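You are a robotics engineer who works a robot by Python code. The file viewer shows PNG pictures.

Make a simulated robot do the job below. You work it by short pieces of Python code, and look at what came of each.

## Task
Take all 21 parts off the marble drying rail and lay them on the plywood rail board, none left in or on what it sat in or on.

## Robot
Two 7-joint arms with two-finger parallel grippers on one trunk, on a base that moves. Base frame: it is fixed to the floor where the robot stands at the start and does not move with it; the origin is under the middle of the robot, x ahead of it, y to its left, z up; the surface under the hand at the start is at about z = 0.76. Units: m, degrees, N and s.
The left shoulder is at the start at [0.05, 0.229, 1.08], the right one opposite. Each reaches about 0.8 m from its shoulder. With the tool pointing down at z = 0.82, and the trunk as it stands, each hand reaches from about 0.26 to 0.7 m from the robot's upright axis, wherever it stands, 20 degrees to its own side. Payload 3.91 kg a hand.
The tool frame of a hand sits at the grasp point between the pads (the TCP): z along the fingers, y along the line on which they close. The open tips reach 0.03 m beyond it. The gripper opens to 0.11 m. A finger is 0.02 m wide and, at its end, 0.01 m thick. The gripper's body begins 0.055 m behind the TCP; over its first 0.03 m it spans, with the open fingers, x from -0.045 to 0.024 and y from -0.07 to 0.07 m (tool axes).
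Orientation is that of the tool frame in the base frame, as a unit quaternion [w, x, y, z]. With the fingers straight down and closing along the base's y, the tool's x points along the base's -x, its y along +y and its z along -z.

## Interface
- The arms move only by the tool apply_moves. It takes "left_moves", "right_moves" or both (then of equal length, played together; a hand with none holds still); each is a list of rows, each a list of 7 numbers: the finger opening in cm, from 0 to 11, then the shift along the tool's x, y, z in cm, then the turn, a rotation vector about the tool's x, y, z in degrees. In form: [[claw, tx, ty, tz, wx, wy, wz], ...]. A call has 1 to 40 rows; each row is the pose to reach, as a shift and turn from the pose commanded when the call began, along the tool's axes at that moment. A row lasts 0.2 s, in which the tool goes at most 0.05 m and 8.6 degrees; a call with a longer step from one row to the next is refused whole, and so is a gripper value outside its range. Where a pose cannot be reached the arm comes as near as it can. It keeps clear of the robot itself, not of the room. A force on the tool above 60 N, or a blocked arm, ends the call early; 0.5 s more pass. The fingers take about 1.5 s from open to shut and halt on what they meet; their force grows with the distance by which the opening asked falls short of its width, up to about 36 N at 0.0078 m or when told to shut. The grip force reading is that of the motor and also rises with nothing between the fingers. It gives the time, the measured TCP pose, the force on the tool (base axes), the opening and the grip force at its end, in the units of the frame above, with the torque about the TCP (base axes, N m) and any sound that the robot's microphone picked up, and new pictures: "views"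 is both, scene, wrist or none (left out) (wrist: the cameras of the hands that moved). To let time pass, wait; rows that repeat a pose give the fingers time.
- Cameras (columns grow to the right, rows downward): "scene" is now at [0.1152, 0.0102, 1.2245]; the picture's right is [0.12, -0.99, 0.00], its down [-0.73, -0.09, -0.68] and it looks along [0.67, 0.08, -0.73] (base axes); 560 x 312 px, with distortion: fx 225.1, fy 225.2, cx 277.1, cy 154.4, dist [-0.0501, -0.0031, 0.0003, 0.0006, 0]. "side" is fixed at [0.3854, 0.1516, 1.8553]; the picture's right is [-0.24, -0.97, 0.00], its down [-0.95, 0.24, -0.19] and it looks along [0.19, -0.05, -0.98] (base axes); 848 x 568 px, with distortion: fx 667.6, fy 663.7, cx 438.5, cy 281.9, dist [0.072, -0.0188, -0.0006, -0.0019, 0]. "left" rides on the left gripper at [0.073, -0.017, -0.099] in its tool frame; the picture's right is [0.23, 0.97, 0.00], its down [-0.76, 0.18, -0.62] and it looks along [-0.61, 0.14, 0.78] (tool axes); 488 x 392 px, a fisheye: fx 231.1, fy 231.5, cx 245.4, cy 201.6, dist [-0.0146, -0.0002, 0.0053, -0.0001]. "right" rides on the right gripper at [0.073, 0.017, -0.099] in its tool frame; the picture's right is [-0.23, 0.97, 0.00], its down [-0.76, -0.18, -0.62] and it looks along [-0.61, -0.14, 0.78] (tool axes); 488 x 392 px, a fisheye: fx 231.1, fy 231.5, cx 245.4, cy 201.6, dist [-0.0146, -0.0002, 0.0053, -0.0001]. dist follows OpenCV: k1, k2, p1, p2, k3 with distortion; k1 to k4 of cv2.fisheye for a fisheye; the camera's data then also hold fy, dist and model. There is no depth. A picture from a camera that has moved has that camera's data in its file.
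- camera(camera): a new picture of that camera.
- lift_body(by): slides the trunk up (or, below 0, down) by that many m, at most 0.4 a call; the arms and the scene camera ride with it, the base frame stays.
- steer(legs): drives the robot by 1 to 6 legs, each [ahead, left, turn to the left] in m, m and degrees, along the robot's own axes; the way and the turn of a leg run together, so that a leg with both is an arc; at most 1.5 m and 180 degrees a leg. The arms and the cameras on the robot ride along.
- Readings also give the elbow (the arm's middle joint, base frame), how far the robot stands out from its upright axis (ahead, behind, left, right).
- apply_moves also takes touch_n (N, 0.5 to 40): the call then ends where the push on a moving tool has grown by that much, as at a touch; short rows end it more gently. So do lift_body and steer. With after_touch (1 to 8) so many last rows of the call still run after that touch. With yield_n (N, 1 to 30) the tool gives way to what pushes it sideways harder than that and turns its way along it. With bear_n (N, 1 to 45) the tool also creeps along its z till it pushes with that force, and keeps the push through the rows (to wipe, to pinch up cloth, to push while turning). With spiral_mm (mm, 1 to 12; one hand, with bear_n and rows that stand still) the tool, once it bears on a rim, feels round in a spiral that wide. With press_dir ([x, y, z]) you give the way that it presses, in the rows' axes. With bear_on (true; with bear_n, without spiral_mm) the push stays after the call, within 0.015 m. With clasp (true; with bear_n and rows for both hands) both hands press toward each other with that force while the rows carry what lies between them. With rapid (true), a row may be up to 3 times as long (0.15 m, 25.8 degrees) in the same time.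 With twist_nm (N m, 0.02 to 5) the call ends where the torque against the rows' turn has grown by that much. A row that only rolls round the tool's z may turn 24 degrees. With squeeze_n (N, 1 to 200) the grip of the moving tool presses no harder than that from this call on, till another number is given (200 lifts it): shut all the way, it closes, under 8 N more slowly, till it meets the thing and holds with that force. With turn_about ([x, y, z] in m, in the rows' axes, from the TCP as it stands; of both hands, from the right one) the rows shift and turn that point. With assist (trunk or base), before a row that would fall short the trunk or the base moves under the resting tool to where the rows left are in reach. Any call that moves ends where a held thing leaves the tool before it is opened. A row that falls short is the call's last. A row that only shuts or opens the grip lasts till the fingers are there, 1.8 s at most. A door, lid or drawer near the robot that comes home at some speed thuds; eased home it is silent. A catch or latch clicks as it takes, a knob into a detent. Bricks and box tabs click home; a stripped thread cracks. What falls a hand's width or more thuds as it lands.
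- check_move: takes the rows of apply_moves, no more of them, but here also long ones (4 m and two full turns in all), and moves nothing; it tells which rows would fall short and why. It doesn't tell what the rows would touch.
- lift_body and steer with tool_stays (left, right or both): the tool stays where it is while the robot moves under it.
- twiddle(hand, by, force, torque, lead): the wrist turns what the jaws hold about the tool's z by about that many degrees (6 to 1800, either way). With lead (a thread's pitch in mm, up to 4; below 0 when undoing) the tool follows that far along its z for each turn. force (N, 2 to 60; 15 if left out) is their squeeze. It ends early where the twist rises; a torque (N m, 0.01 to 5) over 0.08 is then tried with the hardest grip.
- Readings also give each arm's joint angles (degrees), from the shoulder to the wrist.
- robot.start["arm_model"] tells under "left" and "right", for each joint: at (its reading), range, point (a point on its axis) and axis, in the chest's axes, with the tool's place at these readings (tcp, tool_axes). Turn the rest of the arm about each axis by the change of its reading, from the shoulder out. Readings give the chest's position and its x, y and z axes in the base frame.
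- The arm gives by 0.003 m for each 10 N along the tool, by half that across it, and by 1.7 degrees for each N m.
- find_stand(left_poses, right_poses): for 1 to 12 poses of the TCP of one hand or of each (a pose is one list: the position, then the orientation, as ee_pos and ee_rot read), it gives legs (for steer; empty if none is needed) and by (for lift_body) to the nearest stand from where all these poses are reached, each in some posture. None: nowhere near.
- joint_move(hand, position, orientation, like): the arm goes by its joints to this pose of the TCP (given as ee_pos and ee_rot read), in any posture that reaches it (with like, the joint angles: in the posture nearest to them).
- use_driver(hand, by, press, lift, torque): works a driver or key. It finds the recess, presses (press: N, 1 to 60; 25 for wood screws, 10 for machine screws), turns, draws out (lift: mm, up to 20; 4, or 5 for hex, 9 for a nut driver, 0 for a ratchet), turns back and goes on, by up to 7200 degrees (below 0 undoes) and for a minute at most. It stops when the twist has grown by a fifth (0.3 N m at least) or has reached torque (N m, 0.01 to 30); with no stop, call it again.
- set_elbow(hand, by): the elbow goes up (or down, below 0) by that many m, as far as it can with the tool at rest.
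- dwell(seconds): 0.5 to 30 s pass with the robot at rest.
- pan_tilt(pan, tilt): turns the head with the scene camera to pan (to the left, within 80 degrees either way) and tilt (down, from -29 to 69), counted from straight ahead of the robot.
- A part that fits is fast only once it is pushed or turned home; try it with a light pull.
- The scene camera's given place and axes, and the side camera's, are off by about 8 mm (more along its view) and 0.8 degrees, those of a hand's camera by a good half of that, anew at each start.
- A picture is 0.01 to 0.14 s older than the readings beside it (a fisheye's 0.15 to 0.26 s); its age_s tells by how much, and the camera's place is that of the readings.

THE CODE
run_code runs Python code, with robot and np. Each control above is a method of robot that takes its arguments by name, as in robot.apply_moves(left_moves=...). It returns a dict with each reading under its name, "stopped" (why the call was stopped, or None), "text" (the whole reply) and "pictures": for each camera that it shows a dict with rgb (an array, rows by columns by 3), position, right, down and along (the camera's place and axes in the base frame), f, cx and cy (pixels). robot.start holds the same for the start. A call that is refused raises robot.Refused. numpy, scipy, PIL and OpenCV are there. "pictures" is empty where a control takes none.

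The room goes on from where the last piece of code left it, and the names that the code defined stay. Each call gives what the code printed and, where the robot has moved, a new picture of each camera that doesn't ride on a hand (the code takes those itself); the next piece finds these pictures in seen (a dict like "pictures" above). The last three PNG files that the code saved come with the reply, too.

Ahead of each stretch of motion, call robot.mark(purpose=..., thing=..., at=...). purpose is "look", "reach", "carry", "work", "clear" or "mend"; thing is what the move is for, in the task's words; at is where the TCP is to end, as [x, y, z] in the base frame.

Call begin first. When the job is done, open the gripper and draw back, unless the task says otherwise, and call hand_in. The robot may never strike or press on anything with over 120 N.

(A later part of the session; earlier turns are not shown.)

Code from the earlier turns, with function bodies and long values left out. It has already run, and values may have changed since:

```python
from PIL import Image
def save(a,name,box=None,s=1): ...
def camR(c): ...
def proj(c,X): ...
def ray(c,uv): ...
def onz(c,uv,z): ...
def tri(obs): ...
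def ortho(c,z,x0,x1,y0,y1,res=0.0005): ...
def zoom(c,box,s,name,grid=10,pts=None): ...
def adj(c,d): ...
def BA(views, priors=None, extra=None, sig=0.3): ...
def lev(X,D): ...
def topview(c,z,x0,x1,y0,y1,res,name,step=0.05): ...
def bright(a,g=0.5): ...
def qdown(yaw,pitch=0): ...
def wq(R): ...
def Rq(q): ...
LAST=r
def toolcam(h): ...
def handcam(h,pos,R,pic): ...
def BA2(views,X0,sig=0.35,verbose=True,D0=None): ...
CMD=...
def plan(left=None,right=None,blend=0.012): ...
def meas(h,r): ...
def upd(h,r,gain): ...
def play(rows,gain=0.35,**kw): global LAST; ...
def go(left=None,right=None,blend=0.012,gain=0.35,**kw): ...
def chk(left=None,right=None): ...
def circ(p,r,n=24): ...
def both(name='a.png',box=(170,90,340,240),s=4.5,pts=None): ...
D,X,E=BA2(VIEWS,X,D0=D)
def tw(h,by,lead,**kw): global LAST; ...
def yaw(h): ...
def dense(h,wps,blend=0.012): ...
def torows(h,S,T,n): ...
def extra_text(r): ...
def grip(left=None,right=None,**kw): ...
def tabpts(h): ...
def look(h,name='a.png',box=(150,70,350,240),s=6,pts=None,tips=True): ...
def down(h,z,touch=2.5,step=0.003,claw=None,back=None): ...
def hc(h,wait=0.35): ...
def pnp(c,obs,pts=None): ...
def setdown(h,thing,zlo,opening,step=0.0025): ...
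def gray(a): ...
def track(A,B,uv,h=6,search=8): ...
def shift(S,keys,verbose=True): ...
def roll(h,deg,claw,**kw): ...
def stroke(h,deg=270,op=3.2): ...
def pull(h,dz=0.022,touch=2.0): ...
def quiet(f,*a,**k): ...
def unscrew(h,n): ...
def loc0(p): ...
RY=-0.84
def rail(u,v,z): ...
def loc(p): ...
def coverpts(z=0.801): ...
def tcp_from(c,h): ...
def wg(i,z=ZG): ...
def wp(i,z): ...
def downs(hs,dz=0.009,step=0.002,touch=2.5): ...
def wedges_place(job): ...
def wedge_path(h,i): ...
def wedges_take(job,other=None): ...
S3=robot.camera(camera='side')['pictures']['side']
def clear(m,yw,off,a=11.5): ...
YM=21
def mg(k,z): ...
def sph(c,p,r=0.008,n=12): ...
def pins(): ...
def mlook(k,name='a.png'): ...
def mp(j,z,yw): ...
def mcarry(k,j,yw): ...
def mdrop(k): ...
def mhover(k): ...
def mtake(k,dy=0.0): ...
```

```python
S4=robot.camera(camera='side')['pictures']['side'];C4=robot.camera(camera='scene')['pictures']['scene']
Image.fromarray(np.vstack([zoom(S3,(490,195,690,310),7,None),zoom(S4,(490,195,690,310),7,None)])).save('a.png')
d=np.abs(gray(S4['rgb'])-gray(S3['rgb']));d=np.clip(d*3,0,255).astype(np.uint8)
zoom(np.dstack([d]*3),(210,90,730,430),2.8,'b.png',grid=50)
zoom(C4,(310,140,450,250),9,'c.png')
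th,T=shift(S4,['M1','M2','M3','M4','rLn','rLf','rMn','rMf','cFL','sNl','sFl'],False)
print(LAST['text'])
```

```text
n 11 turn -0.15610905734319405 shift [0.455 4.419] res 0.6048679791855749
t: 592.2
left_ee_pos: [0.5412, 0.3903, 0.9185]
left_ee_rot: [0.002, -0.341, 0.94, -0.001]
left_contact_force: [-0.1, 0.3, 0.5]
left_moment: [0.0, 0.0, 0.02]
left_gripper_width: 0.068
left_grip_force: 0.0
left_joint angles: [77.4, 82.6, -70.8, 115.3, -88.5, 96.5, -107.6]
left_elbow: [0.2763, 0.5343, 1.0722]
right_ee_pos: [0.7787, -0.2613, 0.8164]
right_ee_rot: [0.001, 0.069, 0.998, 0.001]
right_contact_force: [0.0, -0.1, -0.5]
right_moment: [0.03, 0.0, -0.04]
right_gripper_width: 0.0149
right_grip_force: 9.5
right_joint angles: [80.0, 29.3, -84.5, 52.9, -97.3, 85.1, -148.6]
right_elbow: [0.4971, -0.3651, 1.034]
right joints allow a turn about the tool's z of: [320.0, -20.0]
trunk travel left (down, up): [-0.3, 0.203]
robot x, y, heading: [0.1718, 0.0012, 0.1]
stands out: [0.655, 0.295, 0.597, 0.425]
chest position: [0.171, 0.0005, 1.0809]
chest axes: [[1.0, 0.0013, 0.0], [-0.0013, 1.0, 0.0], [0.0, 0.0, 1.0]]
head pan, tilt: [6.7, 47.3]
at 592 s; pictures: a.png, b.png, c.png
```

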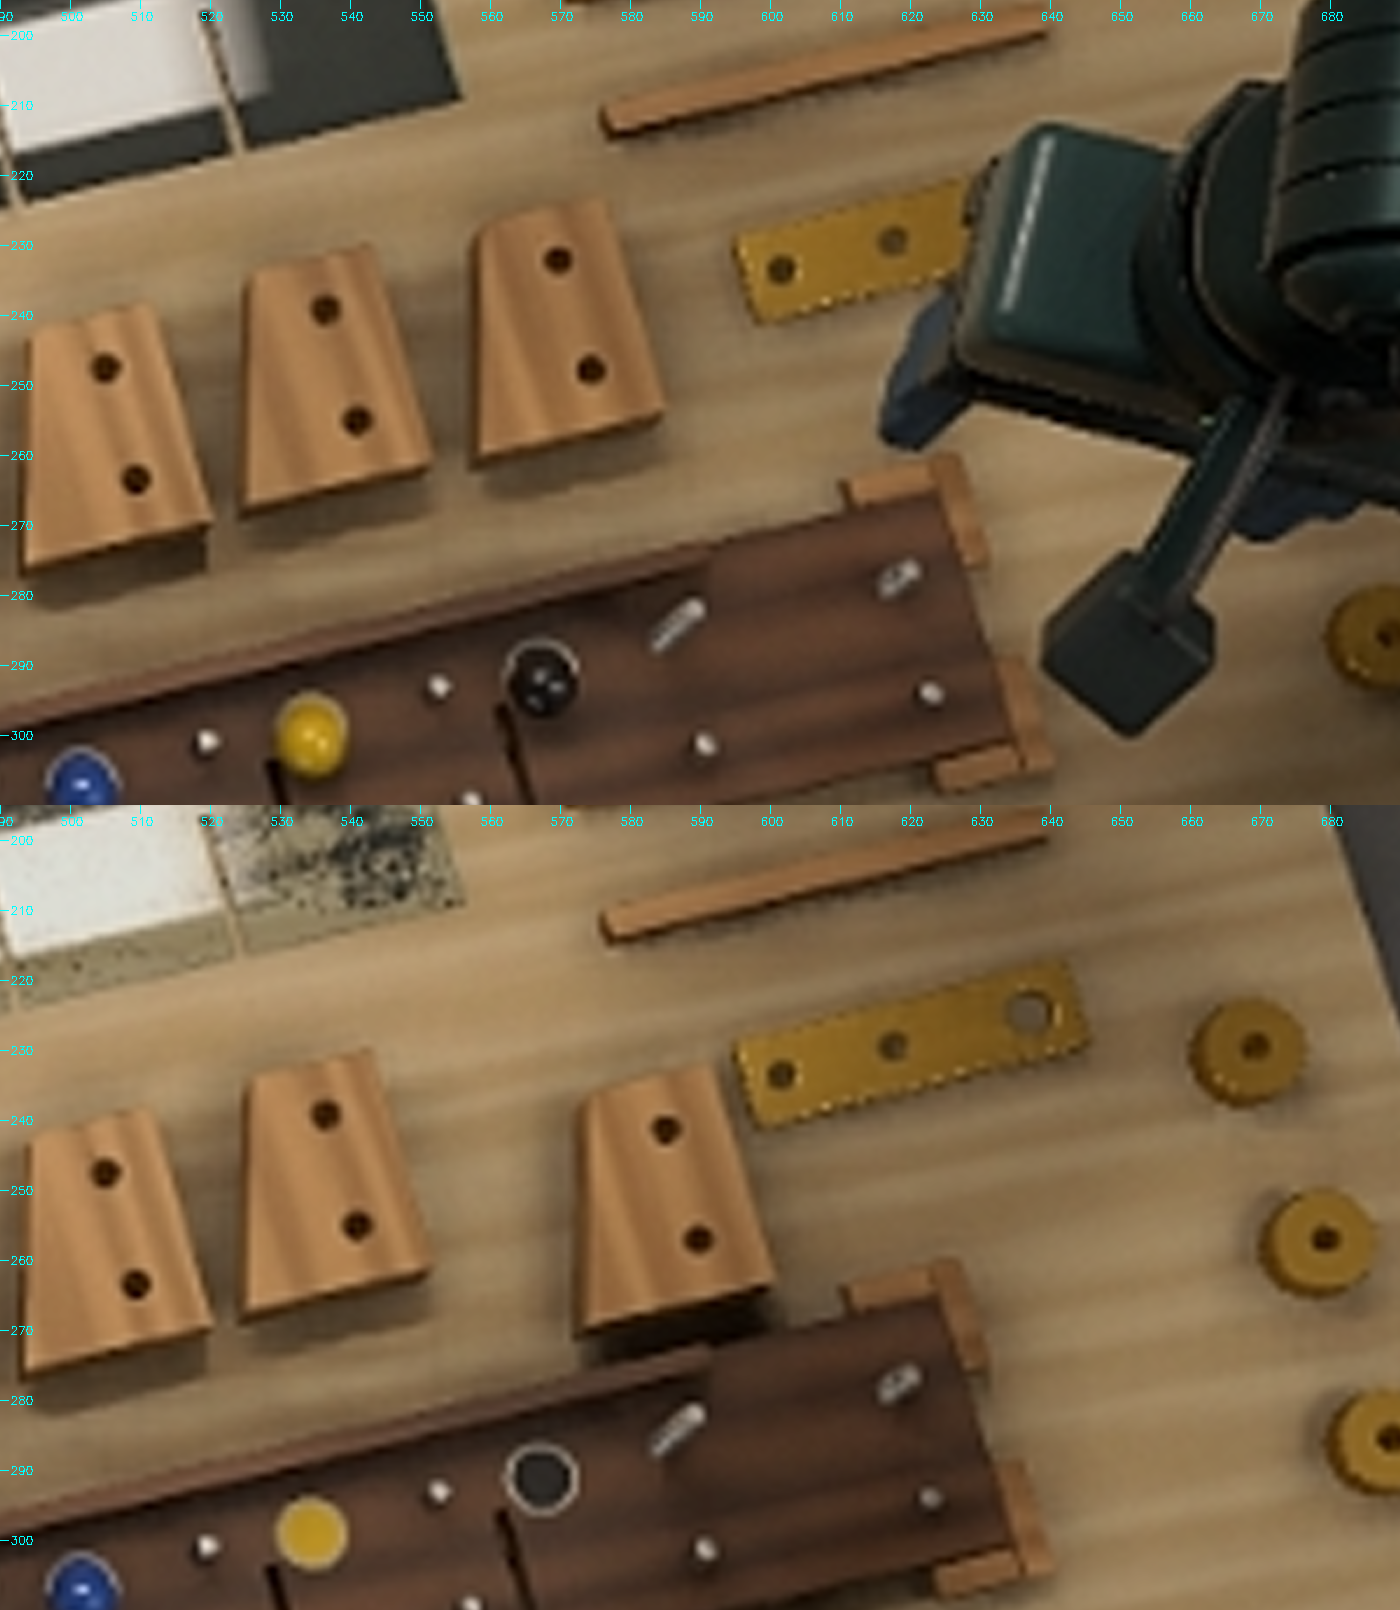

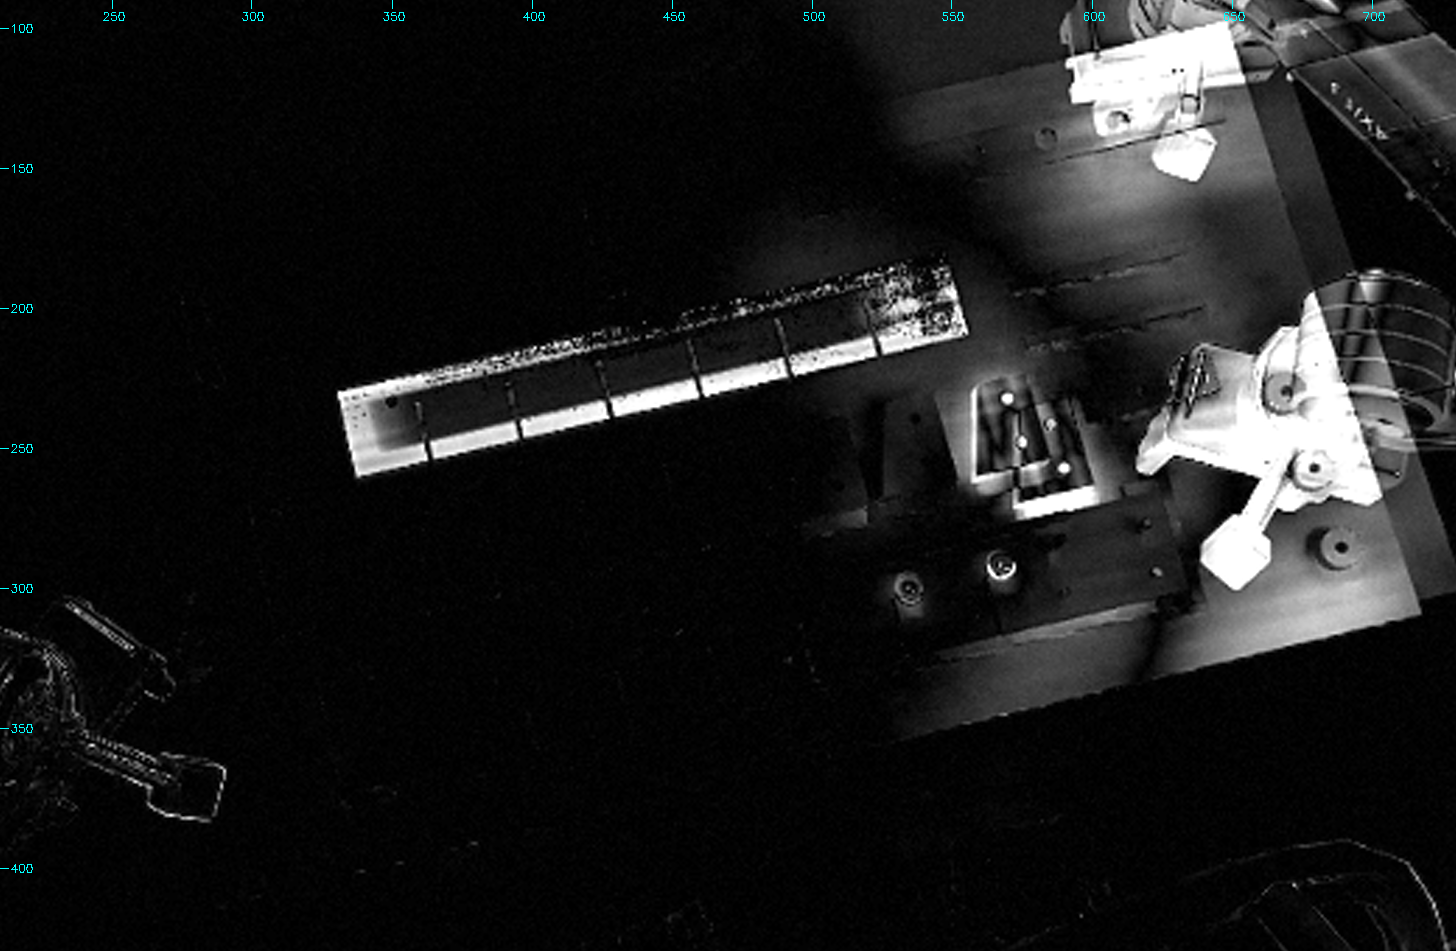

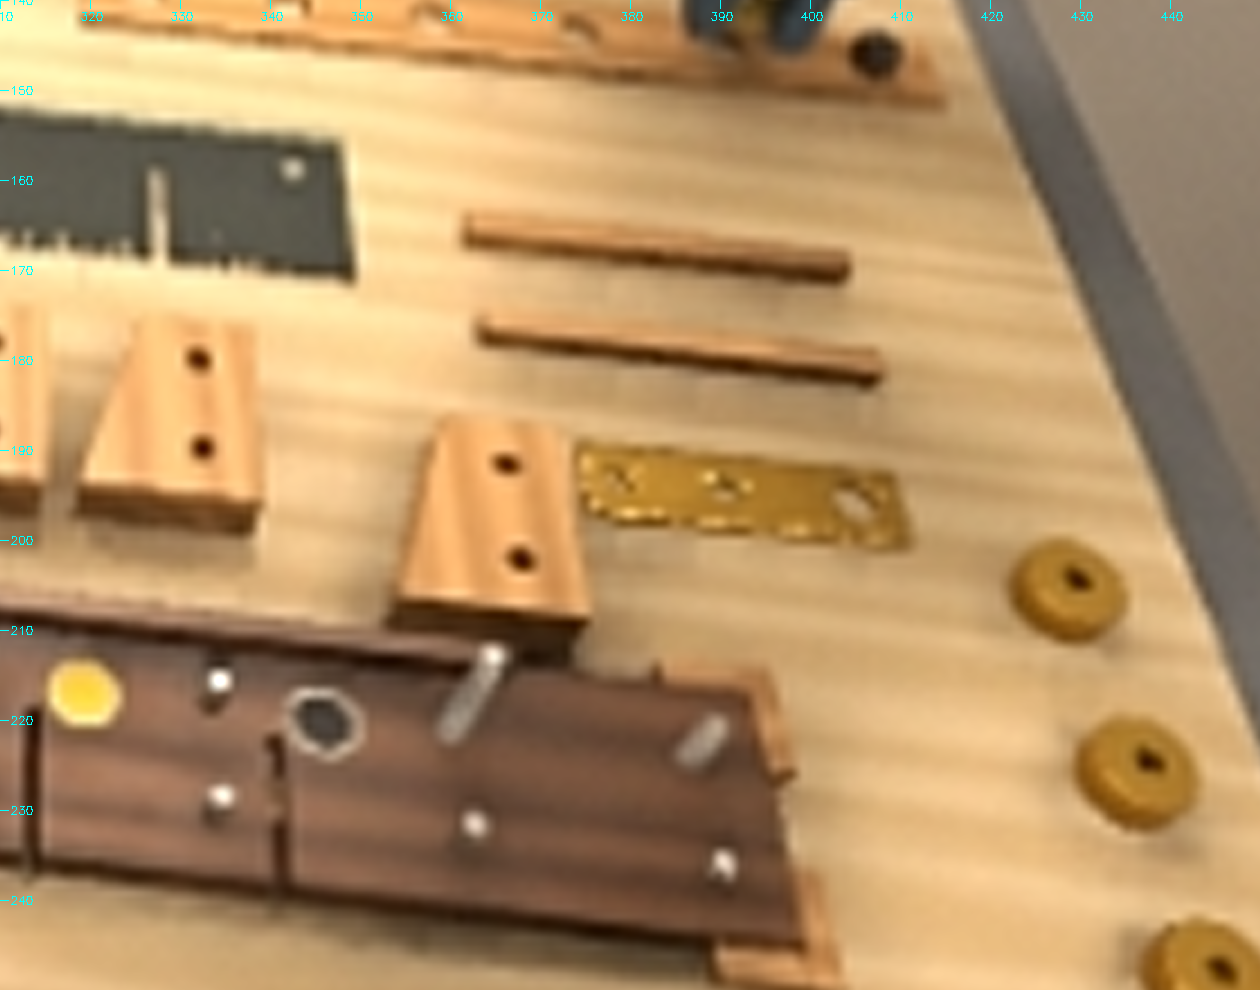

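```python
print([loc(p) for p in onz(adj(S4,D['side']),[(573.2,270.3),(600.4,263.2)],0.787)])
mdrop('yellow')
c=mhover('blue')
zoom(robot.camera(camera='side')['pictures']['side'],(480,100,700,320),5,'c.png')
```

```text
[array([  29.2, -154.9,  787. ]), array([  30.2, -201.6,  787. ])]
10 rows; t: 594.4 | stopped in row 8 (right hand): the force on the tool changed by as much as was asked; the commanded pose now lies on the row's line, as far along as the tool got | stopped: stopped in row 8 (right hand): the force on the tool changed by as much as was asked; the commanded pose now lies on the row's line, as far along as the tool got
  right: at [ 0.7798 -0.2623  0.8033] dev_mm [ 0.5 -1.   6.3] rot [-0.  -0.1  0.1] F [0.3, -0.3, -0.4] M [0.01, -0.02, 0.01] w 0.0149 g 8.9 j [78.9, 28.8, -84.8, 51.9, -97.6, 83.8, -149.1]
1 rows; t: 595.0 | stopped: None
  right: at [ 0.7797 -0.2623  0.8034] dev_mm [-0.1 -0.   0. ] rot [ 0.  0. -0.] F [0.2, -0.3, 0.5] M [-0.02, 0.01, 0.01] w 0.0228 g 0.1 j [78.9, 28.9, -84.7, 51.9, -97.6, 83.8, -149.1]
14 rows; t: 598.2 | stopped: None
  right: at [0.5254 0.0026 0.8517] dev_mm [-0.8  1.   1.7] rot [-0.1  0.3 -0.1] F [0.2, -1.2, 0.1] M [0.01, 0.02, -0.01] w 0.0228 g 0.1 j [80.2, 16.5, -87.4, 109.2, -98.7, 93.0, -107.6]
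at 598 s; pictures: scene, side, b.png, c.png
```

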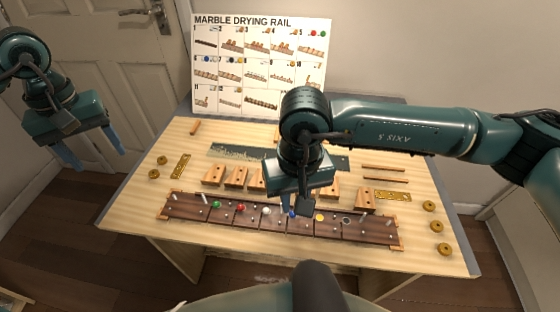

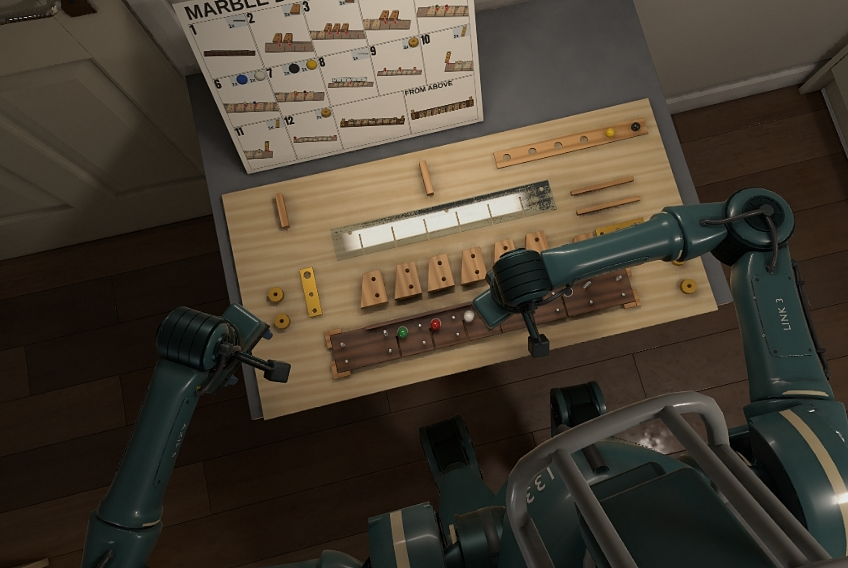

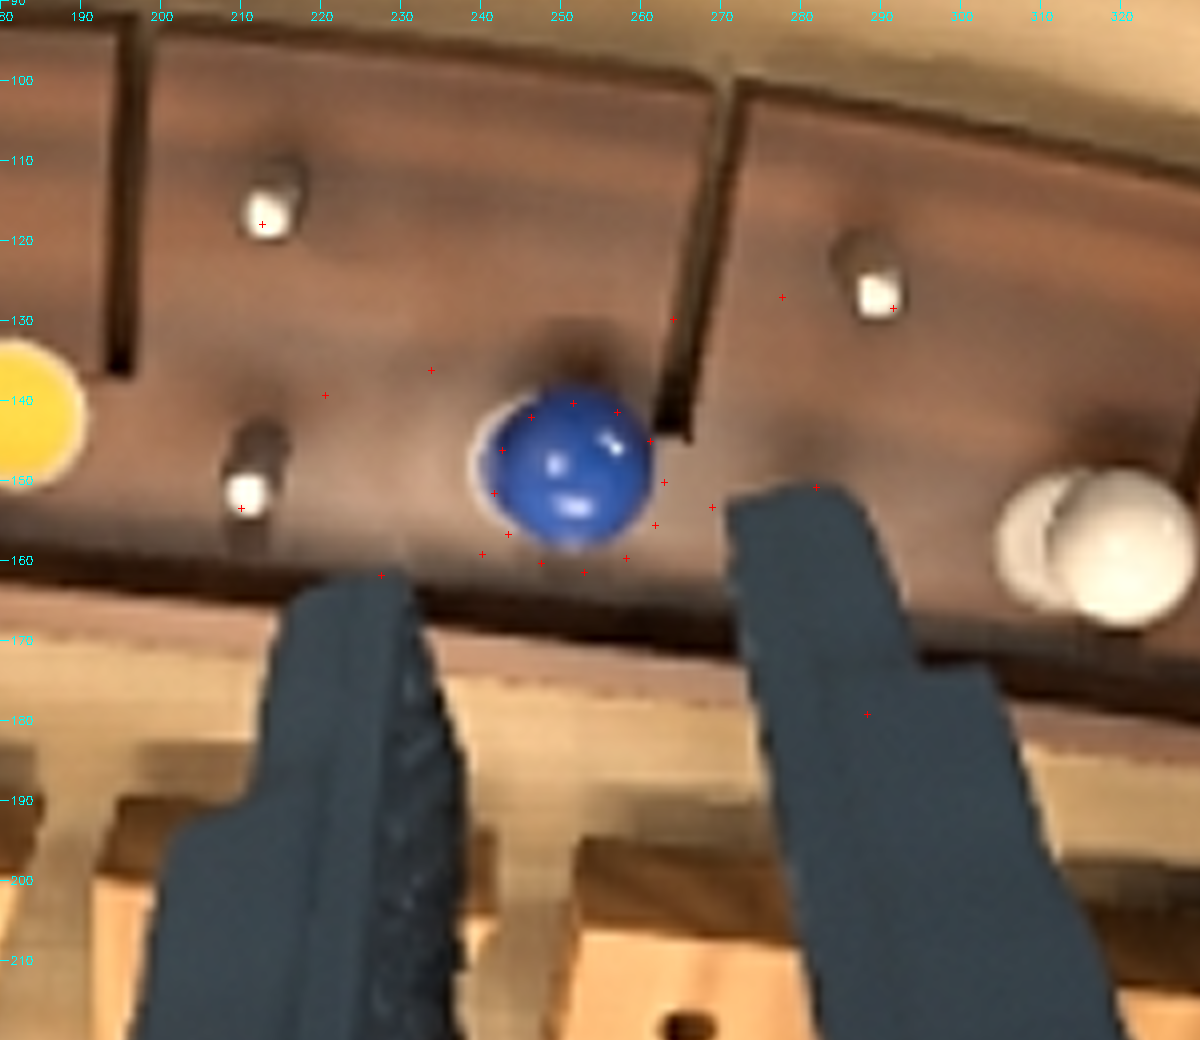

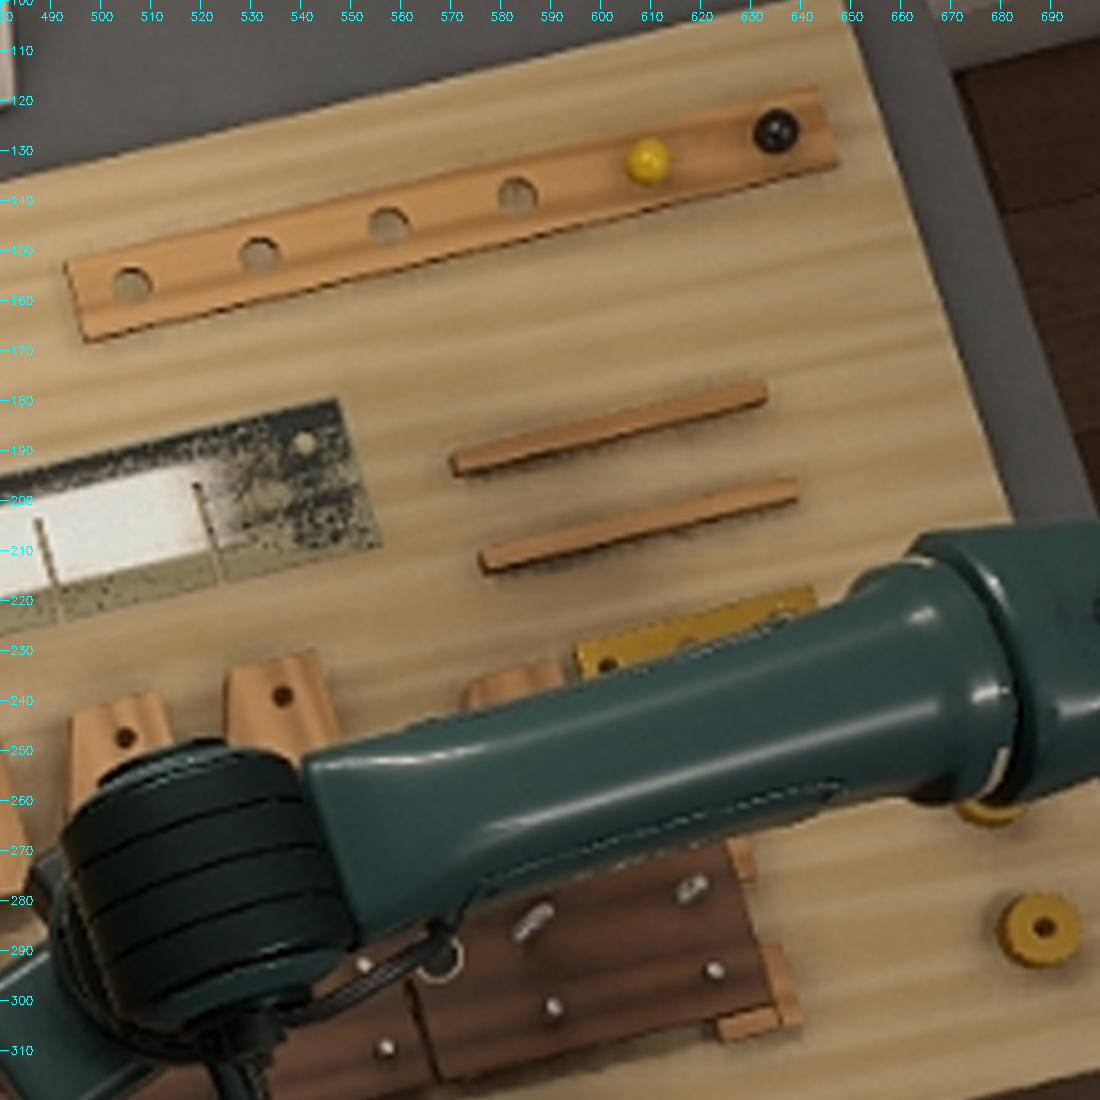

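```python
mtake('blue',-0.0006)
c=mcarry('blue',4,-4)
mdrop('blue')
c=mhover('white')
```

```text
8 rows; t: 600.1 | stopped: None
  right: at [0.5271 0.0028 0.8111] dev_mm [ 0.7  1.7 -0.7] rot [-0.1  0.2 -0.2] F [-0.1, -0.1, -0.4] M [0.0, 0.01, 0.0] w 0.0228 g 0.0 j [76.7, 16.6, -90.9, 107.6, -103.2, 89.5, -108.8]
1 rows; t: 601.3 | stopped: None
  right: at [0.5265 0.0016 0.8125] dev_mm [-0.2 -0.1  0.9] rot [ 0.  -0.3 -0.2] F [0.1, -0.2, 0.2] M [-0.01, 0.03, -0.02] w 0.015 g 9.2 j [76.8, 16.7, -91.0, 108.0, -103.7, 89.5, -108.4]
15 rows; t: 604.6 | stopped: None
  right: at [ 0.7804 -0.2151  0.8154] dev_mm [ 0.3  1.  -0.6] rot [ 0.4  0.1 -0.1] F [0.6, 0.6, 0.1] M [0.01, 0.0, 0.01] w 0.015 g 9.6 j [80.2, 24.3, -84.7, 52.0, -97.5, 85.4, -148.3]
10 rows; t: 606.9 | stopped in row 9 (right hand): the force on the tool changed by as much as was asked; the commanded pose now lies on the row's line, as far along as the tool got | stopped: stopped in row 9 (right hand): the force on the tool changed by as much as was asked; the commanded pose now lies on the row's line, as far along as the tool got
  right: at [ 0.7804 -0.215   0.8025] dev_mm [0.3 0.7 5.5] rot [ 0.2 -0.  -0.1] F [0.6, -0.2, 0.5] M [-0.03, 0.02, -0.02] w 0.015 g 8.6 j [79.1, 24.0, -85.0, 51.4, -97.9, 84.1, -148.5]
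1 rows; t: 607.4 | stopped: None
  right: at [ 0.7803 -0.2149  0.8025] dev_mm [-0.1  0.1  0.1] rot [-0. -0.  0.] F [-0.4, -0.2, 0.1] M [0.03, -0.01, 0.0] w 0.0226 g 0.1 j [79.1, 24.0, -85.0, 51.4, -97.9, 84.1, -148.5]
15 rows; t: 610.8 | stopped: None
  right: at [0.5261 0.0573 0.8502] dev_mm [-1.2 -0.7  0.2] rot [-0.3 -0.2 -0.1] F [0.3, 0.4, -1.0] M [-0.01, 0.01, 0.01] w 0.0226 g 0.0 j [80.9, 6.3, -88.2, 100.5, -98.9, 92.8, -106.0]
at 611 s; pictures: scene, side, a.png, b.png
```

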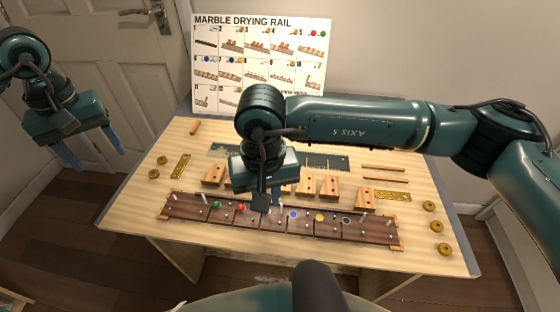

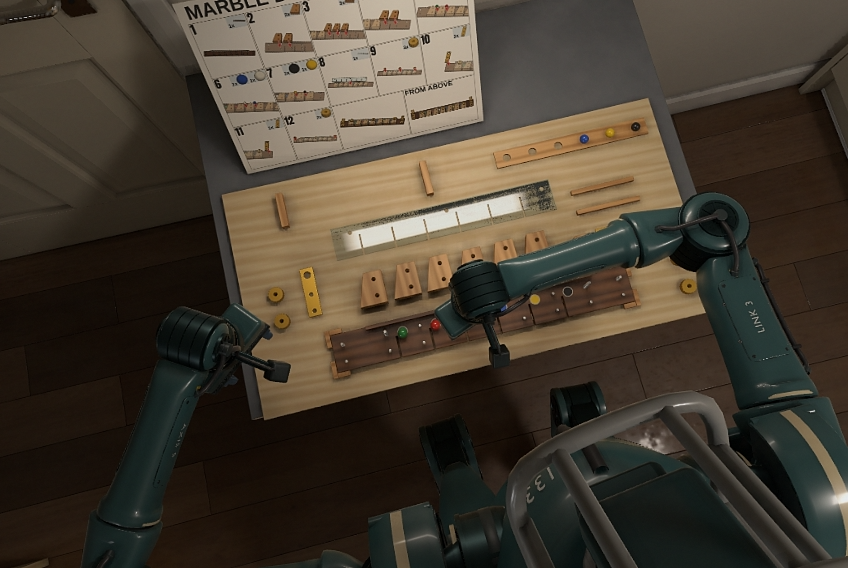

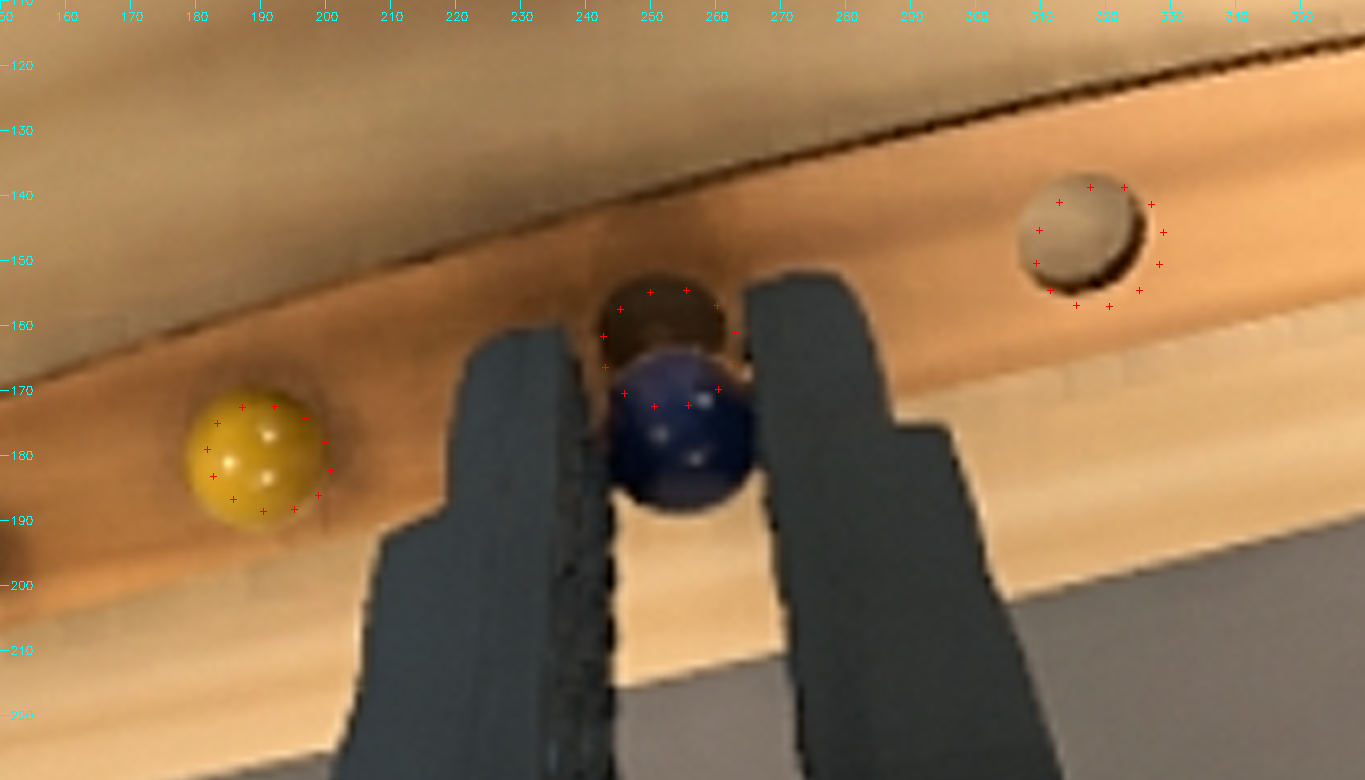

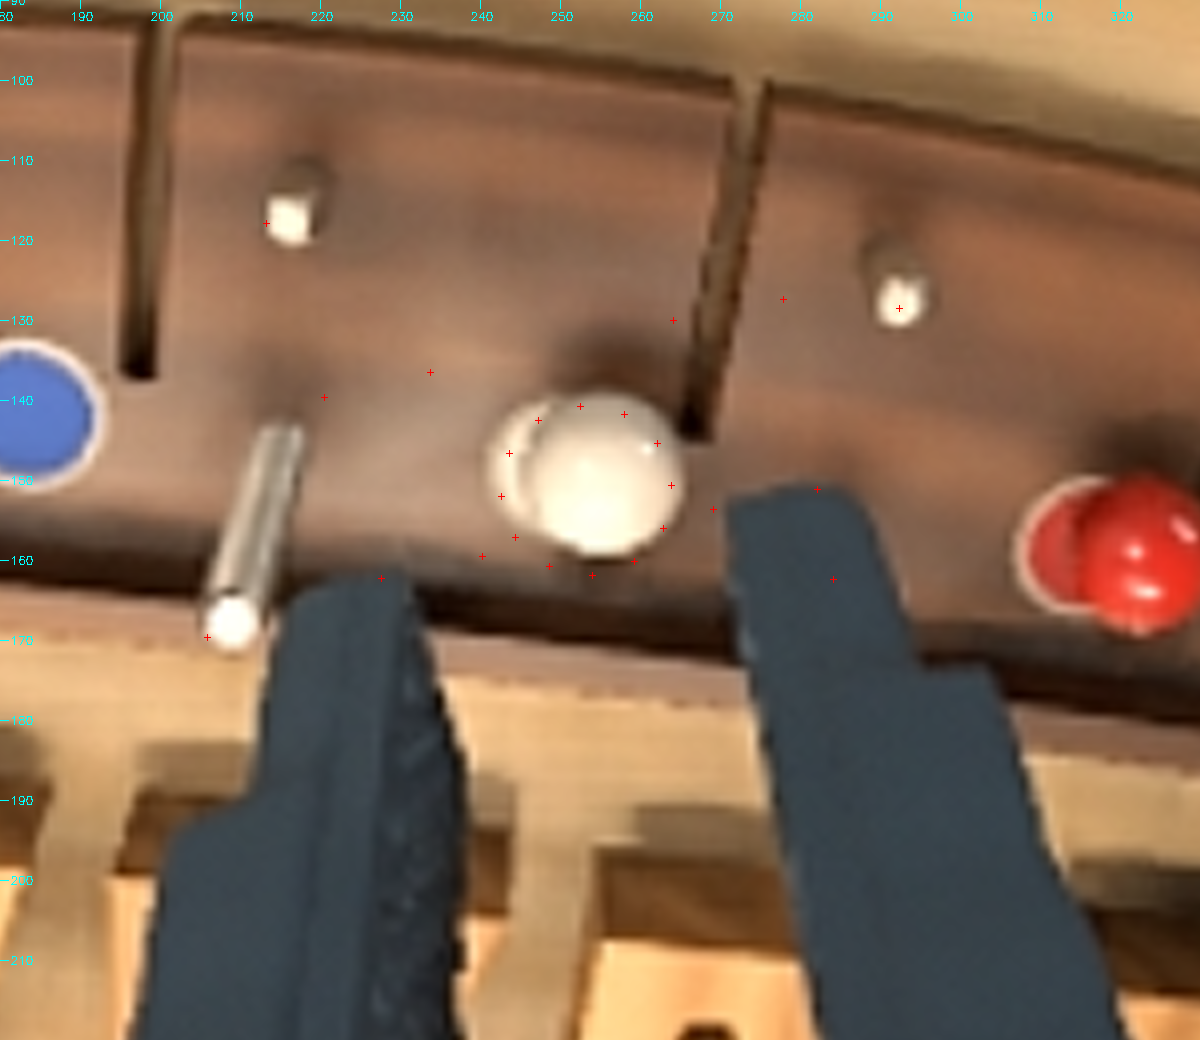

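```python
mtake('white',0.0014)
c=mcarry('white',3,0)
mdrop('white')
c=mhover('red')
```

```text
8 rows; t: 612.7 | stopped: None
  right: at [0.5272 0.0587 0.8115] dev_mm [ 0.4 -0.6 -0.3] rot [-0.2 -0.1 -0.1] F [-0.3, 0.6, -0.4] M [0.02, -0.03, 0.01] w 0.0226 g 0.0 j [77.6, 5.9, -91.8, 98.7, -102.8, 89.2, -106.8]
1 rows; t: 613.9 | stopped: None
  right: at [0.5274 0.0587 0.8114] dev_mm [ 0.5 -0.4 -0.2] rot [-0.1 -0.   0.4] F [-1.0, -0.1, 0.3] M [0.03, 0.0, 0.01] w 0.0147 g 8.9 j [77.6, 5.9, -91.8, 98.7, -102.8, 89.2, -107.3]
15 rows; t: 617.2 | stopped: None
  right: at [ 0.7806 -0.1705  0.8144] dev_mm [-0.2 -0.2 -1.6] rot [ 0.  -0.   0.2] F [0.1, -0.7, 0.0] M [-0.01, -0.01, 0.03] w 0.0147 g 8.8 j [80.7, 19.1, -86.1, 50.7, -97.3, 85.1, -148.5]
10 rows; t: 619.5 | stopped in row 9 (right hand): the force on the tool changed by as much as was asked; the commanded pose now lies on the row's line, as far along as the tool got | stopped: stopped in row 9 (right hand): the force on the tool changed by as much as was asked; the commanded pose now lies on the row's line, as far along as the tool got
  right: at [ 0.7806 -0.169   0.803 ] dev_mm [-0.1  1.4  6. ] rot [ 0.  -0.   0.1] F [1.0, -0.7, 1.0] M [0.0, 0.0, 0.03] w 0.0147 g 9.3 j [79.7, 18.6, -86.4, 49.9, -97.6, 83.9, -148.8]
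1 rows; t: 620.1 | stopped: None
  right: at [ 0.7806 -0.169   0.803 ] dev_mm [-0. -0. -0.] rot [ 0.  0. -0.] F [-0.1, 0.6, 0.5] M [-0.01, 0.01, 0.01] w 0.0225 g 0.0 j [79.7, 18.6, -86.4, 49.9, -97.6, 83.9, -148.8]
15 rows; t: 623.6 | stopped: None
  right: at [0.5287 0.1132 0.8506] dev_mm [ 0.7 -0.8  0.6] rot [-0.1  0.2  0. ] F [-0.3, -0.9, -0.4] M [-0.01, -0.02, 0.01] w 0.0225 g 0.0 j [81.9, -3.9, -89.1, 89.2, -97.9, 91.3, -107.1]
at 624 s; pictures: scene, side, a.png, b.png
```

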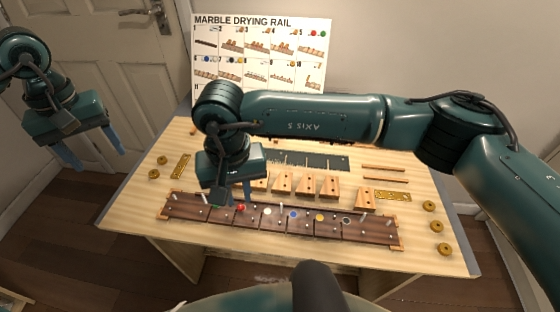

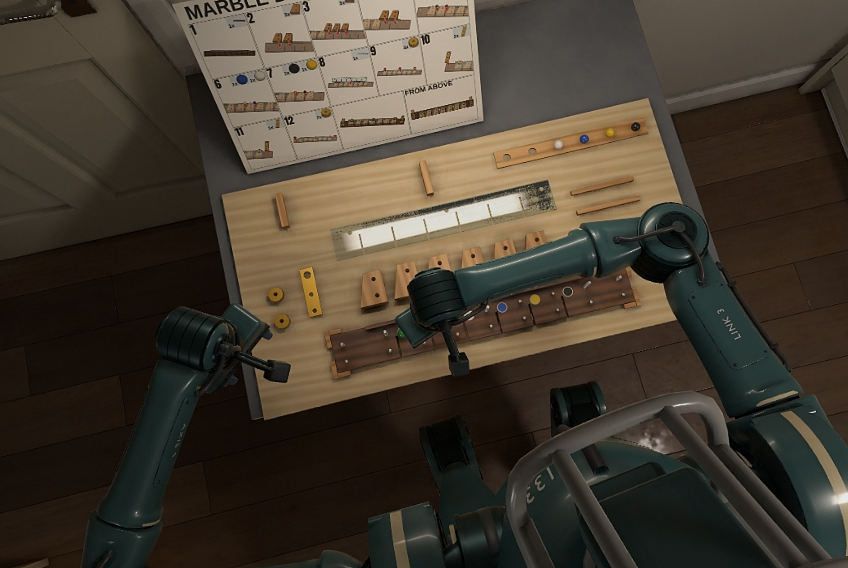

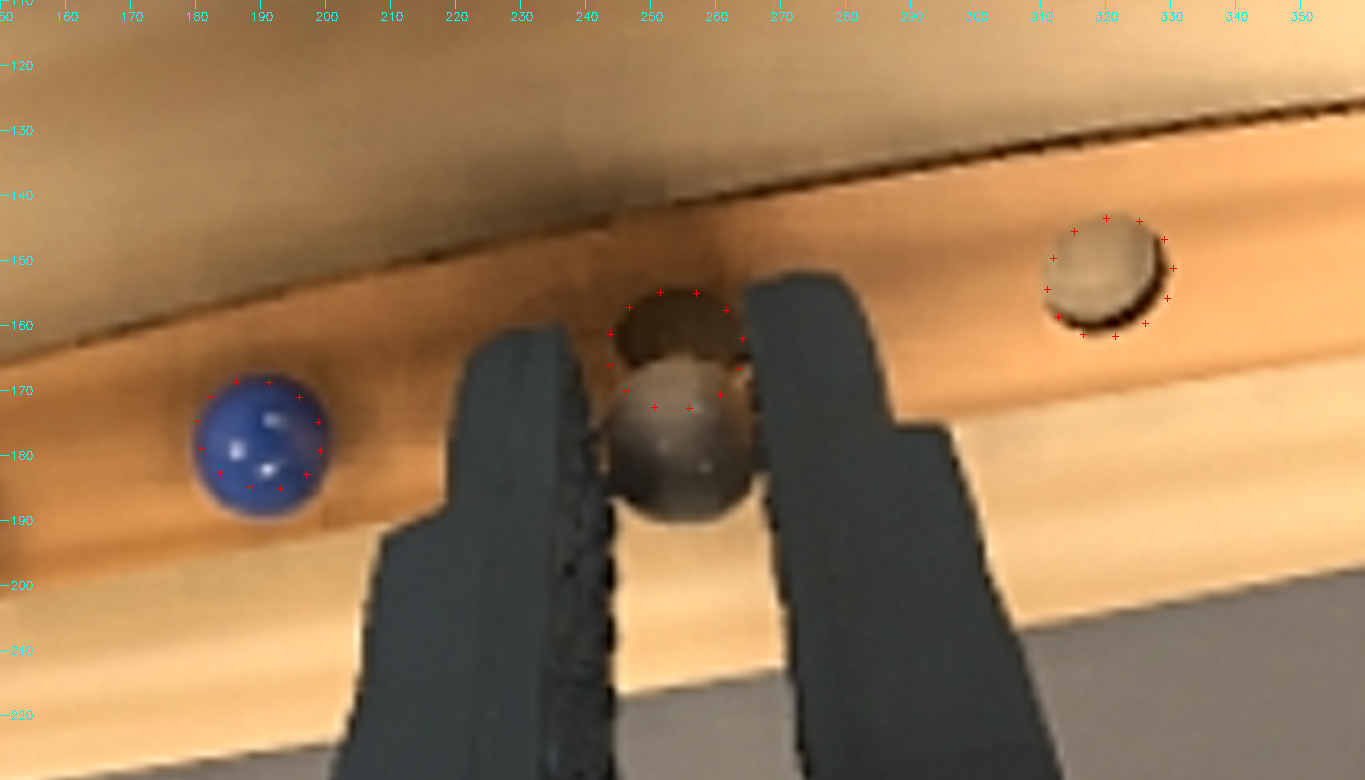

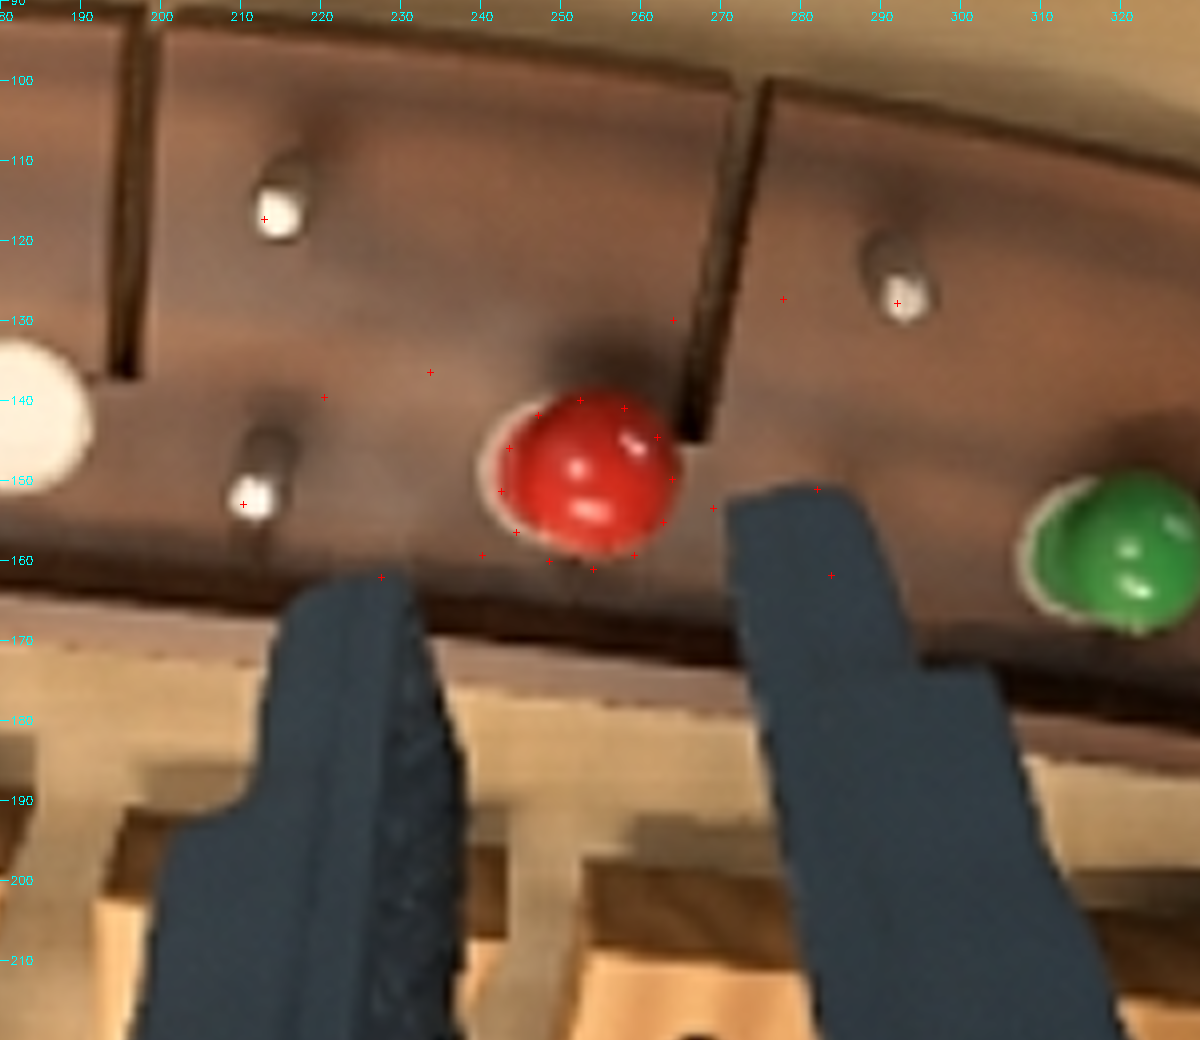

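```python
mtake('red',0.0006)
c=mcarry('red',2,3)
mdrop('red')
c=mhover('green')
```

```text
8 rows; t: 625.7 | stopped: None
  right: at [0.5282 0.1144 0.8128] dev_mm [ 0.4 -0.3  1. ] rot [ 0.   0.1 -0. ] F [0.2, 0.8, -0.3] M [0.01, 0.0, 0.01] w 0.0225 g 0.0 j [78.6, -4.1, -92.7, 87.8, -101.1, 87.8, -107.6]
1 rows; t: 626.5 | stopped: None
  right: at [0.5272 0.1136 0.8137] dev_mm [-0.6 -0.9  1.5] rot [ 0.   0.1 -0. ] F [0.9, -0.8, 0.8] M [-0.02, -0.01, -0.02] w 0.0148 g 8.5 j [78.7, -4.1, -92.6, 87.8, -101.0, 87.8, -107.6]
15 rows; t: 629.8 | stopped: None
  right: at [ 0.7816 -0.1238  0.8158] dev_mm [-0.1  0.5 -0.2] rot [-0.1  0.1 -0.1] F [0.2, 0.6, -1.5] M [0.02, -0.03, 0.0] w 0.0148 g 9.5 j [81.7, 12.4, -87.9, 46.5, -96.1, 84.9, -148.6]
10 rows; t: 632.1 | stopped in row 9 (right hand): the force on the tool changed by as much as was asked; the commanded pose now lies on the row's line, as far along as the tool got | stopped: stopped in row 9 (right hand): the force on the tool changed by as much as was asked; the commanded pose now lies on the row's line, as far along as the tool got
  right: at [ 0.7816 -0.1239  0.8037] dev_mm [-0.   0.2  6.7] rot [-0.1  0.1 -0.1] F [-1.1, 1.2, 0.1] M [-0.03, -0.01, -0.01] w 0.0148 g 9.5 j [80.5, 11.9, -88.2, 45.4, -96.5, 83.6, -149.1]
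1 rows; t: 632.7 | stopped: None
  right: at [ 0.7816 -0.1239  0.8037] dev_mm [-0.  0. -0.] rot [ 0.  0. -0.] F [-1.0, 0.6, 0.3] M [0.04, 0.0, -0.02] w 0.0231 g 0.1 j [80.5, 11.9, -88.2, 45.5, -96.5, 83.6, -149.1]
15 rows; t: 636.0 | stopped: None
  right: at [0.5278 0.1672 0.849 ] dev_mm [-0.5 -1.1 -1. ] rot [ 0.1 -0.2  0.2] F [0.4, 1.0, 0.1] M [0.0, -0.03, 0.02] w 0.0231 g 0.0 j [83.1, -14.1, -90.6, 77.1, -96.9, 89.4, -109.0]
at 636 s; pictures: scene, side, a.png, b.png
```

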